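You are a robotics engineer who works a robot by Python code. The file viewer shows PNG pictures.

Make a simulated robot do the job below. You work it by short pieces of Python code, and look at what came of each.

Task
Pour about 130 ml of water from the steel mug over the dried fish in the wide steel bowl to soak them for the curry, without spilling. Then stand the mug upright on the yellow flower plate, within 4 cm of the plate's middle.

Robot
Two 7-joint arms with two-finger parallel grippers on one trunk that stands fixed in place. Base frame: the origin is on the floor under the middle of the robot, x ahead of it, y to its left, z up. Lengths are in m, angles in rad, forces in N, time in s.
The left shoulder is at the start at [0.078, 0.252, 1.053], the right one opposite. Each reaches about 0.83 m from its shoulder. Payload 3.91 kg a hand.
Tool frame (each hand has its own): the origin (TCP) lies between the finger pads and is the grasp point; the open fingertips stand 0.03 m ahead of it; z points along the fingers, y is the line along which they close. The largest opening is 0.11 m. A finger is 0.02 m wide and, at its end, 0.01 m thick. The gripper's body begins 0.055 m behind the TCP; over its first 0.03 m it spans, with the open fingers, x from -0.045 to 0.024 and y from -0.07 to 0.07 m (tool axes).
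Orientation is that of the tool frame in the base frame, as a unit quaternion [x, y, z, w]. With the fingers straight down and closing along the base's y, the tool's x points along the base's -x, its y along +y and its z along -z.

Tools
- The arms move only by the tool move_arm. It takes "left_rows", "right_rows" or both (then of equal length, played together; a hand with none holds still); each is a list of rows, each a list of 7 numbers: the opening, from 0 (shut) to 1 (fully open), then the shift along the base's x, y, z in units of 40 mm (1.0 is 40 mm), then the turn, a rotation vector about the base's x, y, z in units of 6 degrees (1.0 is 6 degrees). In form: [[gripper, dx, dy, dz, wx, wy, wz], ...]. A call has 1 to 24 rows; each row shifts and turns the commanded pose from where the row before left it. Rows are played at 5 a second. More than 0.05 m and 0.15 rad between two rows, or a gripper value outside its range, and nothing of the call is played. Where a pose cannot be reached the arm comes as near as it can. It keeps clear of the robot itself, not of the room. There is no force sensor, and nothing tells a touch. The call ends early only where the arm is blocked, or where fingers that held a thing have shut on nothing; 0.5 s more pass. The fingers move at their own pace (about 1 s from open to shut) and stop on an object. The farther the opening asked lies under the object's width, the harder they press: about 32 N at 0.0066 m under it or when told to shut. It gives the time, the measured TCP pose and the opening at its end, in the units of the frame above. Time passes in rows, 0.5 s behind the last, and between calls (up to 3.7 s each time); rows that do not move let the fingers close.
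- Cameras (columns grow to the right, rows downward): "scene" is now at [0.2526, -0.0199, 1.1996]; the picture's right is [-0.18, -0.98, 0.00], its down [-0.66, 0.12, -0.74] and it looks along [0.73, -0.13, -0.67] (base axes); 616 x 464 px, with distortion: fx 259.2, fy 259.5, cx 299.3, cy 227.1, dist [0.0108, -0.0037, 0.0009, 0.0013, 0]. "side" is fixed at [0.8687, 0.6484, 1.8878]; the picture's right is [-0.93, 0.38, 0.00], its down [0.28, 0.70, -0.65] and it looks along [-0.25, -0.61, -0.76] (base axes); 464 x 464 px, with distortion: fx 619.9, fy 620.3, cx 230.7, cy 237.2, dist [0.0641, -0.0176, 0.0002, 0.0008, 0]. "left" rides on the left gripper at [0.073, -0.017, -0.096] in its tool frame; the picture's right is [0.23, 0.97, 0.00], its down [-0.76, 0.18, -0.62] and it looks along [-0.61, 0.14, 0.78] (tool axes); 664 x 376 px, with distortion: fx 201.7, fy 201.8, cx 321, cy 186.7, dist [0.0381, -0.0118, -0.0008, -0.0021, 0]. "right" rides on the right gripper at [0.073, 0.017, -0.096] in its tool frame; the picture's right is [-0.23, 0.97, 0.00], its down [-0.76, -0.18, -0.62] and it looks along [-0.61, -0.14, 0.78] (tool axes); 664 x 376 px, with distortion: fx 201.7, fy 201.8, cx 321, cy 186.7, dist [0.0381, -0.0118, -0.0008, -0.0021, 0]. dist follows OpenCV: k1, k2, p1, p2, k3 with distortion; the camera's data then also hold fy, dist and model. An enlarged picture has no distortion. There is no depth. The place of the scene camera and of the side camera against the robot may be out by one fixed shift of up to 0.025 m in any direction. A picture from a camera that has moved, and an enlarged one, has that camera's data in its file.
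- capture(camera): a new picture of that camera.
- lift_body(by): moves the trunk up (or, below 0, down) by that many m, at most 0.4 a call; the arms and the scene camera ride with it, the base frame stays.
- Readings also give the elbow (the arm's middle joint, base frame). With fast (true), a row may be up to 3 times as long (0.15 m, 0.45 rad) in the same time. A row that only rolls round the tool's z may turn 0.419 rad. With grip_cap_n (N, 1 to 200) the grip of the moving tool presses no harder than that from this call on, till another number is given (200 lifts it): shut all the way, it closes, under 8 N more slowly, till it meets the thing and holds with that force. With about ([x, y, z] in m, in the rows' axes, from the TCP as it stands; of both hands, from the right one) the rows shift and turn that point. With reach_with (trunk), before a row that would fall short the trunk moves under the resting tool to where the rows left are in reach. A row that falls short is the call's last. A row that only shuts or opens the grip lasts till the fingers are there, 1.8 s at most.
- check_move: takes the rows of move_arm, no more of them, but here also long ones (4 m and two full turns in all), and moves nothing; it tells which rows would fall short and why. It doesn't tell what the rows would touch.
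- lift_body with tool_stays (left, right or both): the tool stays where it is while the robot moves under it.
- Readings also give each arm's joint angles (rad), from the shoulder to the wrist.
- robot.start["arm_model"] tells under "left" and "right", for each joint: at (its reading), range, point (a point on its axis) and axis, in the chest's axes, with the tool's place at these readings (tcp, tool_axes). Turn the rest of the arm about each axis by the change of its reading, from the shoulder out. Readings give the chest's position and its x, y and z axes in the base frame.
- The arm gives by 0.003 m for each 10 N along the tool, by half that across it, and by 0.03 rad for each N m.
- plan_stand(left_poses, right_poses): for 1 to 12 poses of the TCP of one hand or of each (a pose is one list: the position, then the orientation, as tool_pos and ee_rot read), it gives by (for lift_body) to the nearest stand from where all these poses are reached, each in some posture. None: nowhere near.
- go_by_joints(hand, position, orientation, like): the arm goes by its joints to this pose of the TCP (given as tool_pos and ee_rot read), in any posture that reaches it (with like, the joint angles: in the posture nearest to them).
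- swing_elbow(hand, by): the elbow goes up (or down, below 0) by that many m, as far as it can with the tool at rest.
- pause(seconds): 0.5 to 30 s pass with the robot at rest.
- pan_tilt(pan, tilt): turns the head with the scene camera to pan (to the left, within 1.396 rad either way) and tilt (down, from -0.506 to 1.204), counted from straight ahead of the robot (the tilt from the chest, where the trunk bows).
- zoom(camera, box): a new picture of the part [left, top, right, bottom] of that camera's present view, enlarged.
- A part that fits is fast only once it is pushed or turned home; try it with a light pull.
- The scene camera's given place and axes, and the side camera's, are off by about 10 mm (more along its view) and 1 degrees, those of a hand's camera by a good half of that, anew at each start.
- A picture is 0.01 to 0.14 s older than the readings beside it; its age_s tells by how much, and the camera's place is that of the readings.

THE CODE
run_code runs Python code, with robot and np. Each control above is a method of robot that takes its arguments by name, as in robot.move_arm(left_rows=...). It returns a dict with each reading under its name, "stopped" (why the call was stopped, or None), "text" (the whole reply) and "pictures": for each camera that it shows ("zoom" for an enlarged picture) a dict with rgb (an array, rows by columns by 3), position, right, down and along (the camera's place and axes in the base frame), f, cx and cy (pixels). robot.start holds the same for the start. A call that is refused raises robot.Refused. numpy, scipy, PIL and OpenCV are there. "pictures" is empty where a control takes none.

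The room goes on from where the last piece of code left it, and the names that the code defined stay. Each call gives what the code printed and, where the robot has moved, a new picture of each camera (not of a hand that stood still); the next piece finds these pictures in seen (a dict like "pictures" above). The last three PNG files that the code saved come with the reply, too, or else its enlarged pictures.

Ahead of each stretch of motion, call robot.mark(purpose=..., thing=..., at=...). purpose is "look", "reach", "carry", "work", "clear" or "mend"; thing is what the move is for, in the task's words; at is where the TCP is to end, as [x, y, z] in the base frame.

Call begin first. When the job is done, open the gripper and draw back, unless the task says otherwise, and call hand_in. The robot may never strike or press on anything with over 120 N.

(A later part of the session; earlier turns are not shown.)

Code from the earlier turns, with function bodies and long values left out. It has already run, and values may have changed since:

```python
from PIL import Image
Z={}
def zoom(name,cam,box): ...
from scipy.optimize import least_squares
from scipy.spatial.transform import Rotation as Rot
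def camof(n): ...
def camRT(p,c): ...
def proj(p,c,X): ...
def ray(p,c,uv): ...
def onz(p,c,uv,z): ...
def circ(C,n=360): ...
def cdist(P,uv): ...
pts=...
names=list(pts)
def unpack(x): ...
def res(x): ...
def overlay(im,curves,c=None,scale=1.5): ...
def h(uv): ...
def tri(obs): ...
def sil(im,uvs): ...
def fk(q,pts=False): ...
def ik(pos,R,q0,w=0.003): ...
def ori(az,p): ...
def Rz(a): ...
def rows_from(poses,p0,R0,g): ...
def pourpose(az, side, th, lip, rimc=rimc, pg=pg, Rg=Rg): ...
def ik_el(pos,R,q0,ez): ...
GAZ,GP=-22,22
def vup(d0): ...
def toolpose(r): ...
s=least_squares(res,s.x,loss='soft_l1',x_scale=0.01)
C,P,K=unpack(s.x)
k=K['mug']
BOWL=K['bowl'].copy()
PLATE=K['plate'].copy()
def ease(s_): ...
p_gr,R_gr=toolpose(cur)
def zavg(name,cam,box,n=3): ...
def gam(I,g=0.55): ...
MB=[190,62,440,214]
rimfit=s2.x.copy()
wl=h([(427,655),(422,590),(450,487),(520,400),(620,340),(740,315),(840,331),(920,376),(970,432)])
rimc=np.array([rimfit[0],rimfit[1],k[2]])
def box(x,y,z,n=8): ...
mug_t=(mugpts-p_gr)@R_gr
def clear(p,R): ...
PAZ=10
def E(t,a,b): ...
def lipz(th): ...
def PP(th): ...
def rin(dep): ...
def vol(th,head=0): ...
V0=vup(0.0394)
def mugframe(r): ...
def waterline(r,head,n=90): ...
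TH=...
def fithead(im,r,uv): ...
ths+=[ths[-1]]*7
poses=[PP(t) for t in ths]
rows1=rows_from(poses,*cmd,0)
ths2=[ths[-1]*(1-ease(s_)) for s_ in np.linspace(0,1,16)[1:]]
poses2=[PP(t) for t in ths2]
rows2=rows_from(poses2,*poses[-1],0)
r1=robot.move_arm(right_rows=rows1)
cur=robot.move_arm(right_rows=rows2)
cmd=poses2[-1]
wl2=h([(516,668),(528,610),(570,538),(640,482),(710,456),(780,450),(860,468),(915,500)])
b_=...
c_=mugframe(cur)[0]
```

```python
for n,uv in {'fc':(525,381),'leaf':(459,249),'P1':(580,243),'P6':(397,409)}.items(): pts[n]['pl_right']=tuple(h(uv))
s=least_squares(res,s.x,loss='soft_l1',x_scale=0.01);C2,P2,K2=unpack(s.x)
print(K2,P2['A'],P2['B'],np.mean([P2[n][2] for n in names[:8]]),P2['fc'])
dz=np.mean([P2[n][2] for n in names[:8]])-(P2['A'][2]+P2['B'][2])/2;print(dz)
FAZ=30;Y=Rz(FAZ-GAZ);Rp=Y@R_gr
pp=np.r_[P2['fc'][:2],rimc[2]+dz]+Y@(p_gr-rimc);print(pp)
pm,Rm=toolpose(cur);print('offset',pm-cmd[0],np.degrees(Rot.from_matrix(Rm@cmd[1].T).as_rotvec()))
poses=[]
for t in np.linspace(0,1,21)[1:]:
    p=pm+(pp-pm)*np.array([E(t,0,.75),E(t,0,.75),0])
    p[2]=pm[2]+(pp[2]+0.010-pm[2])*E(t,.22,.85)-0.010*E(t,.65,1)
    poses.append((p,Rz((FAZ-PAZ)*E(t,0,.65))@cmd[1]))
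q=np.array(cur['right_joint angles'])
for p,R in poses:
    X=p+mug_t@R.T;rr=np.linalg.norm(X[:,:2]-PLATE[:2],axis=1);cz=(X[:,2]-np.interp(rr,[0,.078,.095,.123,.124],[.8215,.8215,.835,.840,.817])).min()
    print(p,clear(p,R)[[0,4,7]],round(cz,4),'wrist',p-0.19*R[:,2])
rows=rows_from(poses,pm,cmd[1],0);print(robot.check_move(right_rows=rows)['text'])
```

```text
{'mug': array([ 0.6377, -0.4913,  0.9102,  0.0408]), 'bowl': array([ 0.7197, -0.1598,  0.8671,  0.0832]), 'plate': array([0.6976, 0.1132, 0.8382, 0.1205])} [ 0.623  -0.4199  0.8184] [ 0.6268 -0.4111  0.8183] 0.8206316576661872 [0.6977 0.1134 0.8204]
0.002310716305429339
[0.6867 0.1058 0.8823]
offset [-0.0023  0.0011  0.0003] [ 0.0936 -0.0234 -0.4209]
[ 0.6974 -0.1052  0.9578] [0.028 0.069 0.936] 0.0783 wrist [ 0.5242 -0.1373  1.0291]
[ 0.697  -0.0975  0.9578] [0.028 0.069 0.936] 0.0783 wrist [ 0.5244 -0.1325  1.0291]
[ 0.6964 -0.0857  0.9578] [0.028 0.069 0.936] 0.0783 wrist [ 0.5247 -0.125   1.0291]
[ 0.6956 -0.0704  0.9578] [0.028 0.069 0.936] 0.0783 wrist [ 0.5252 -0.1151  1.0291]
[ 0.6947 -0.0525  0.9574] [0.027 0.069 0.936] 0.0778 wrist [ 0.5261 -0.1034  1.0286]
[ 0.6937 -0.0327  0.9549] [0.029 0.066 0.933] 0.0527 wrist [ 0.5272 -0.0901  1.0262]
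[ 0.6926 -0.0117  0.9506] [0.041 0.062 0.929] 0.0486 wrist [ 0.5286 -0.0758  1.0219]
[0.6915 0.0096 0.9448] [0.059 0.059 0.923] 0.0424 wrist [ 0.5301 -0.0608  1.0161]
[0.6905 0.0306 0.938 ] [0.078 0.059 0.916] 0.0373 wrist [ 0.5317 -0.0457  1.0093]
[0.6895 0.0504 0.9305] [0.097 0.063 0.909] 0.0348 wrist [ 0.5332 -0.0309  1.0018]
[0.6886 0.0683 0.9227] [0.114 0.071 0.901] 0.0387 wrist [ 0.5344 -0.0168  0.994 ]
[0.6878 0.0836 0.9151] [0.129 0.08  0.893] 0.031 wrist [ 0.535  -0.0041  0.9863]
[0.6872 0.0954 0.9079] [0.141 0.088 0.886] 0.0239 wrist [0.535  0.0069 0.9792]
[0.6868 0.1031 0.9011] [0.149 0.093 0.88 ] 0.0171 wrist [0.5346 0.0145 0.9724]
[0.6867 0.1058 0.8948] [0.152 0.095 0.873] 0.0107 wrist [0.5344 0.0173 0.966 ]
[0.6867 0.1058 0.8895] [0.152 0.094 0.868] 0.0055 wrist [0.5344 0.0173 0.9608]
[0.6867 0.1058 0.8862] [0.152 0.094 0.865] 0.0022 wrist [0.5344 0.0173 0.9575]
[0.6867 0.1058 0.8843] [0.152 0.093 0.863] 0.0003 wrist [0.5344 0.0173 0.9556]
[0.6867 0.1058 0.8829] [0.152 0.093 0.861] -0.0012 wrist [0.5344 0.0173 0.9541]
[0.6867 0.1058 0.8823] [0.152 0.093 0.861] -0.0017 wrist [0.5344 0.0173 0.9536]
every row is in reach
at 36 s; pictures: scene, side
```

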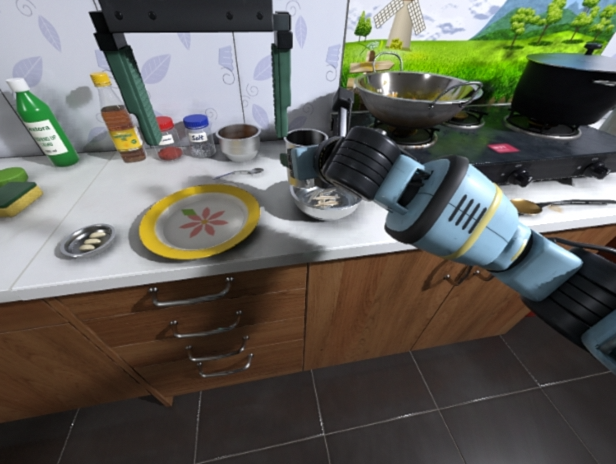

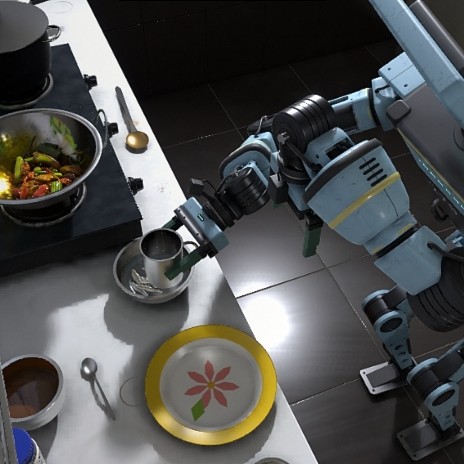

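```python
pp[2]=p_gr[2]+0.003
poses=[]
for t in np.linspace(0,1,21)[1:]:
    p=pm+(pp-pm)*np.array([E(t,0,.75),E(t,0,.75),0])
    p[2]=pm[2]+(pp[2]+0.016-pm[2])*E(t,.1,.78)-0.016*E(t,.62,1)
    poses.append((p,Rz((FAZ-PAZ)*E(t,0,.55))@cmd[1]))
mn=np.array([clear(*x) for x in poses]).min(0);print(mn)
rows=rows_from(poses,pm,cmd[1],0);ck=robot.check_move(right_rows=rows)['text'];print(ck)
if 'every row' in ck and mn.min()>0.014:
    robot.mark(purpose='carry',thing='steel mug to the yellow flower plate',at=pp.tolist())
    cur=robot.move_arm(right_rows=rows);cmd=poses[-1];print(cur['text']);print(pp,mugframe(cur)[0],mugframe(cur)[4])
    zavg('s_right','right',MB,1);zavg('s_side','side',[140,300,290,450],1);zavg('s_scene','scene',[130,150,290,270],1)
    Image.fromarray(gam(np.vstack([Z['u2_right']['rgb'],Z['s_right']['rgb']]))).save('a.png')
    Image.fromarray(overlay('s_side',[],scale=2)).save('b.png');Image.fromarray(overlay('s_scene',[],scale=1.5)).save('c.png')
```

```text
[0.021 0.125 0.247 0.82  0.047 0.109 0.213 0.861]
every row is in reach
time: 39.7
left_tool_pos: [0.5089, 0.0231, 1.112]
left_ee_rot: [0.0, 1.0, 0.001, 0.002]
left_grip_width: 0.11
left_joint angles: [2.457, 0.148, -1.236, 1.288, 1.784, -2.011, 1.241]
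left_elbow: [0.3896, 0.2728, 1.1618]
right_tool_pos: [0.687, 0.1065, 0.8851]
right_ee_rot: [0.8, 0.215, 0.541, -0.146]
right_grip_width: 0.0742
right_joint angles: [1.644, 0.054, -1.143, 1.344, 0.22, -0.834, -2.33]
right_elbow: [0.375, -0.2428, 0.9033]
right joints allow a turn about the tool's z of: [1.745, -1.92]
trunk travel left (down, up): [-0.315, 0.199]
chest position: [0.0608, -0.0001, 1.063]
chest axes: [[0.8403, 0.0, -0.5422], [0.0, 1.0, 0.0], [0.5422, 0.0, 0.8403]]
head pan, tilt: [-0.178, 0.738]
[0.6867 0.1058 0.883 ] [0.6979 0.1141 0.9146] 0.2058117521353081
at 40 s; pictures: scene, right, side, a.png, b.png, c.png
```

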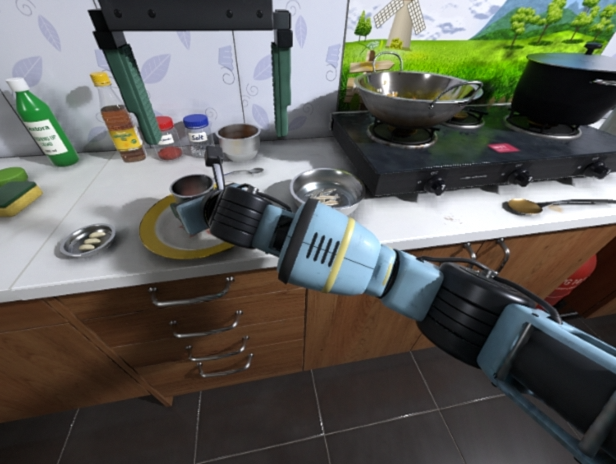

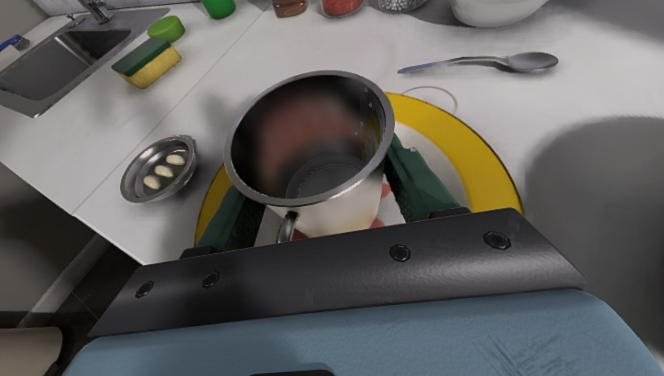

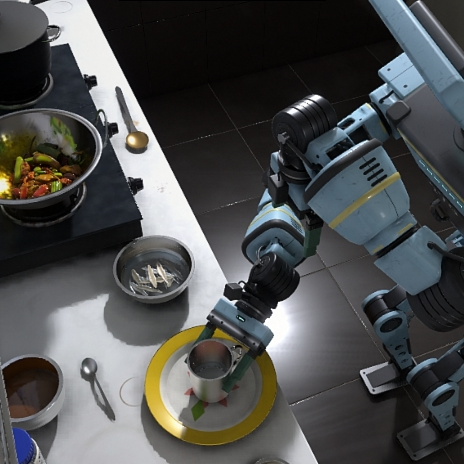

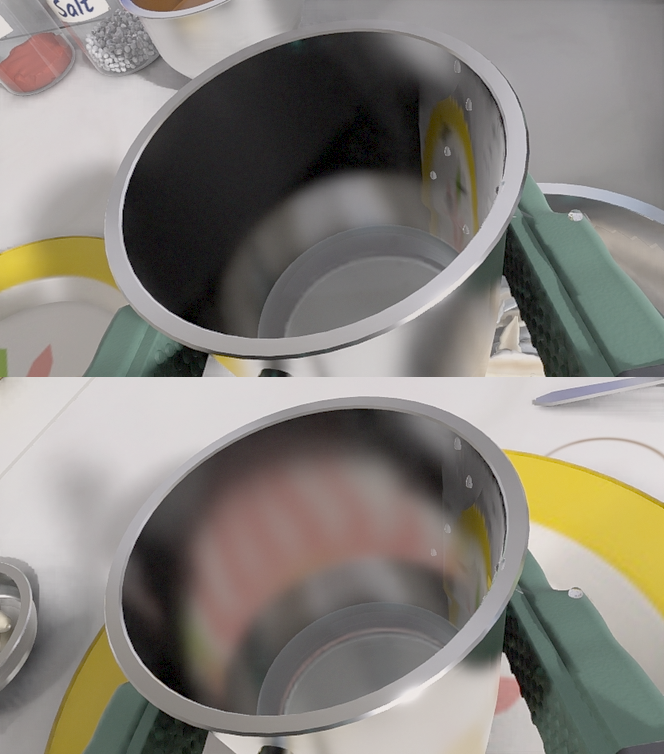

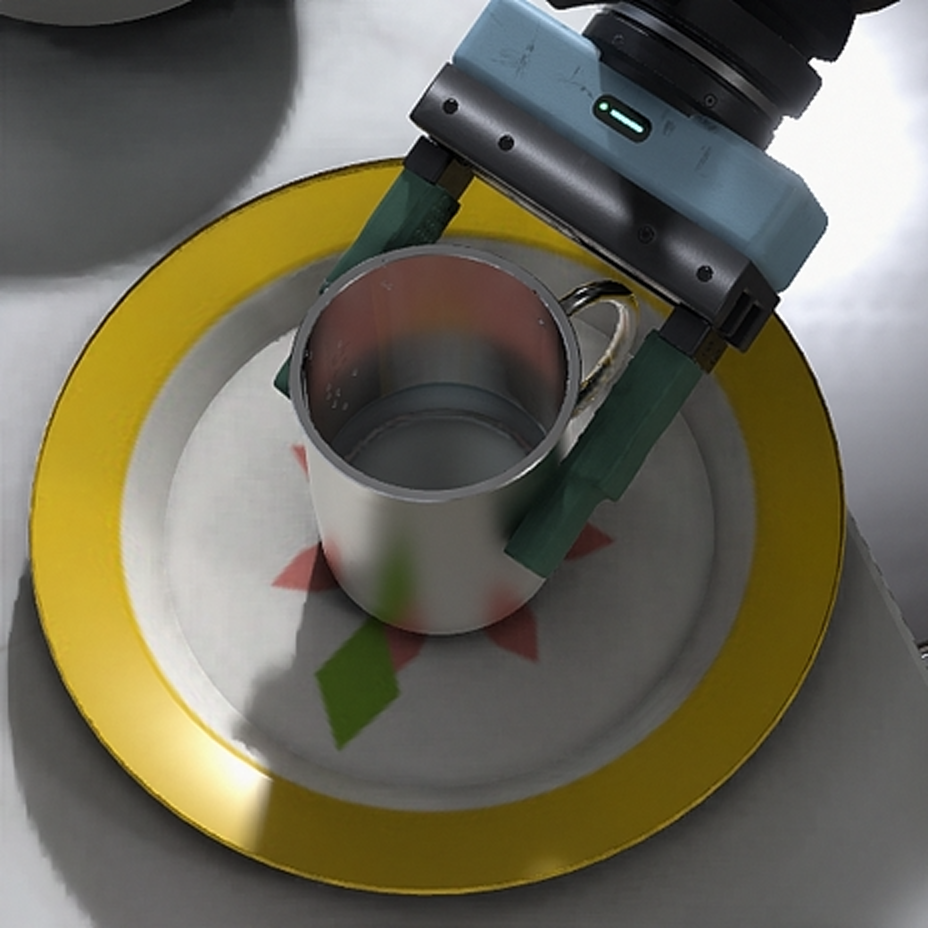

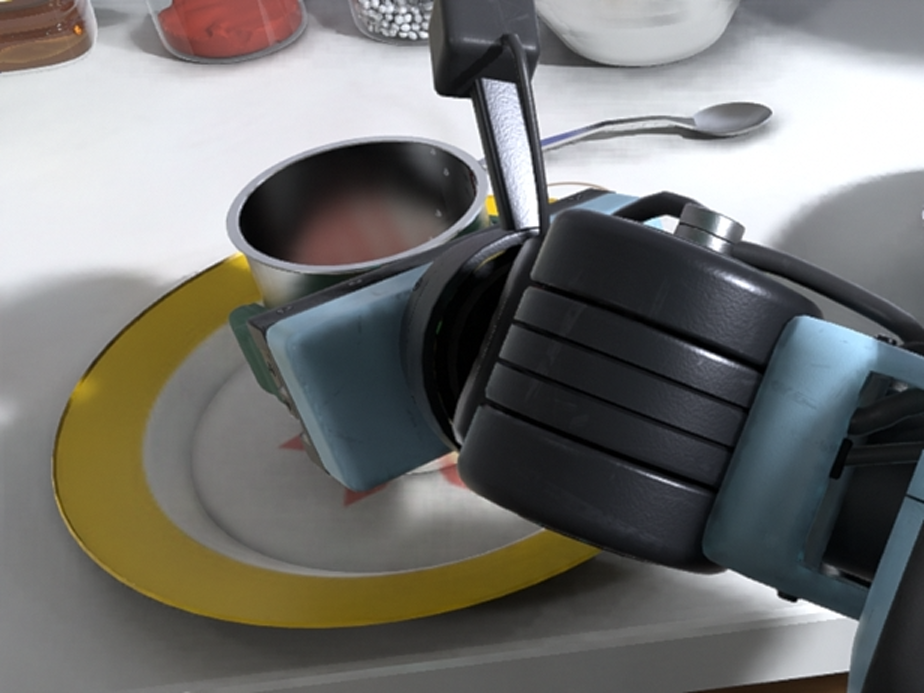

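```python
back=-ori(FAZ,10)[:,2]*0.135
poses=[(cmd[0]+back*ease(s_),cmd[1]) for s_ in np.linspace(0,1,9)[1:]]
rows=[[1,0,0,0,0,0,0]]+rows_from(poses,*cmd,1)
ck=robot.check_move(right_rows=rows)['text'];print(ck)
if 'every row' in ck:
    robot.mark(purpose='clear',thing='steel mug',at=poses[-1][0].tolist())
    cur=robot.move_arm(right_rows=rows);cmd=poses[-1];print(cur['text'])
    zavg('e_side','side',[140,300,290,450],1);zavg('eb_side','side',[85,195,235,345],1);zavg('e_right','right',[170,10,490,210],1)
    cc=[circ([*P2['fc'][:2],0.9145,.041],40),circ(PLATE,60)]
    Image.fromarray(overlay('e_side',cc,scale=1.5)).save('a.png');Image.fromarray(overlay('eb_side',[circ(BOWL,40)],scale=2)).save('b.png');Image.fromarray(overlay('e_right',cc,scale=1.5)).save('c.png')
```

```text
every row is in reach
time: 42.4
left_tool_pos: [0.509, 0.0232, 1.1119]
left_ee_rot: [0.0, 1.0, 0.001, 0.002]
left_grip_width: 0.11
left_joint angles: [2.456, 0.148, -1.236, 1.288, 1.784, -2.011, 1.241]
left_elbow: [0.3896, 0.2728, 1.1618]
right_tool_pos: [0.5718, 0.0393, 0.9069]
right_ee_rot: [0.8, 0.215, 0.541, -0.146]
right_grip_width: 0.1099
right_joint angles: [1.508, 0.314, -1.117, 1.972, 0.168, -1.164, -2.255]
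right_elbow: [0.3492, -0.3283, 0.8695]
right joints allow a turn about the tool's z of: [2.094, -2.443]
trunk travel left (down, up): [-0.315, 0.199]
chest position: [0.0608, -0.0001, 1.0632]
chest axes: [[0.8403, -0.0001, -0.5421], [0.0, 1.0, -0.0001], [0.5421, 0.0, 0.8403]]
head pan, tilt: [-0.176, 0.738]
at 42 s; pictures: scene, right, side, a.png, b.png, c.png
```

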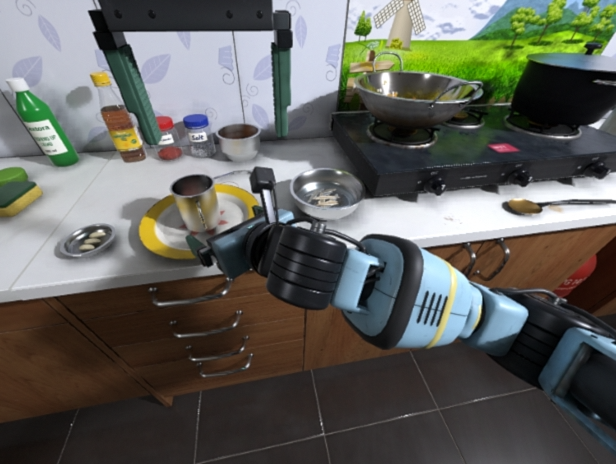

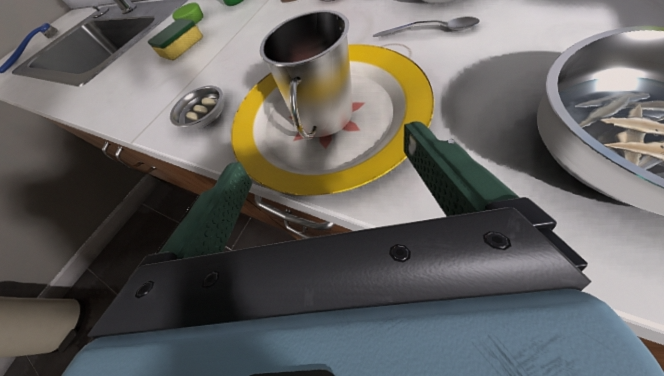

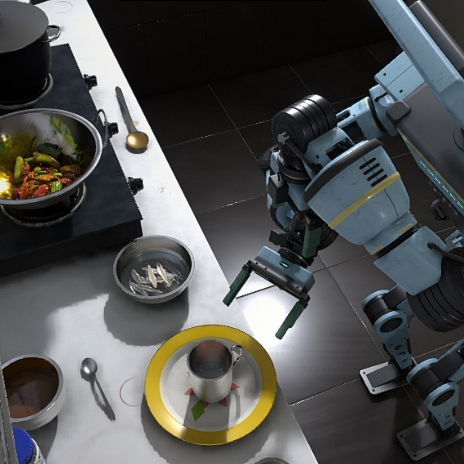

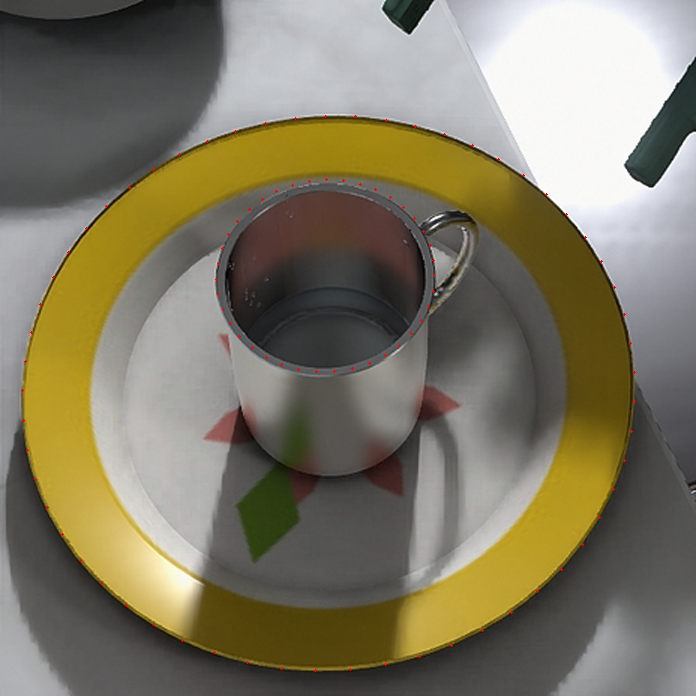

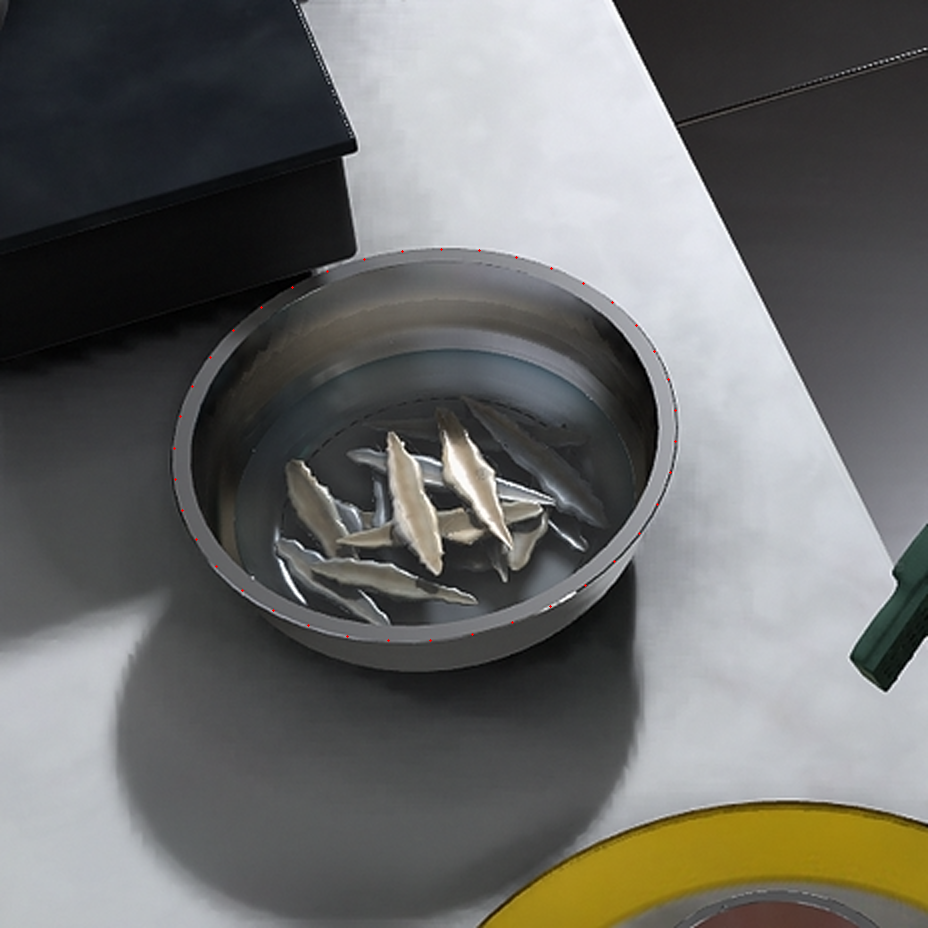

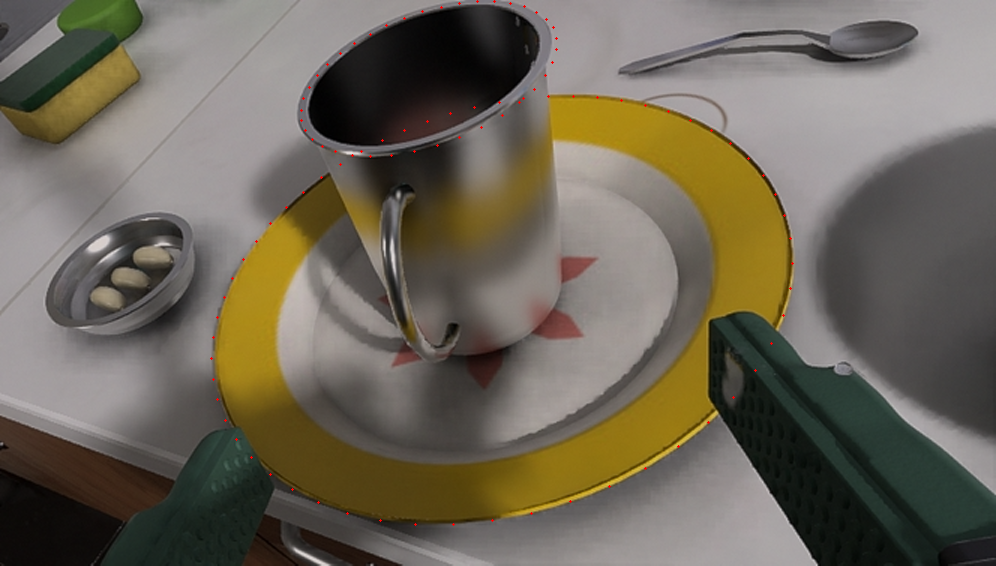

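Request:
hand_in()

```text
Handed in.
```

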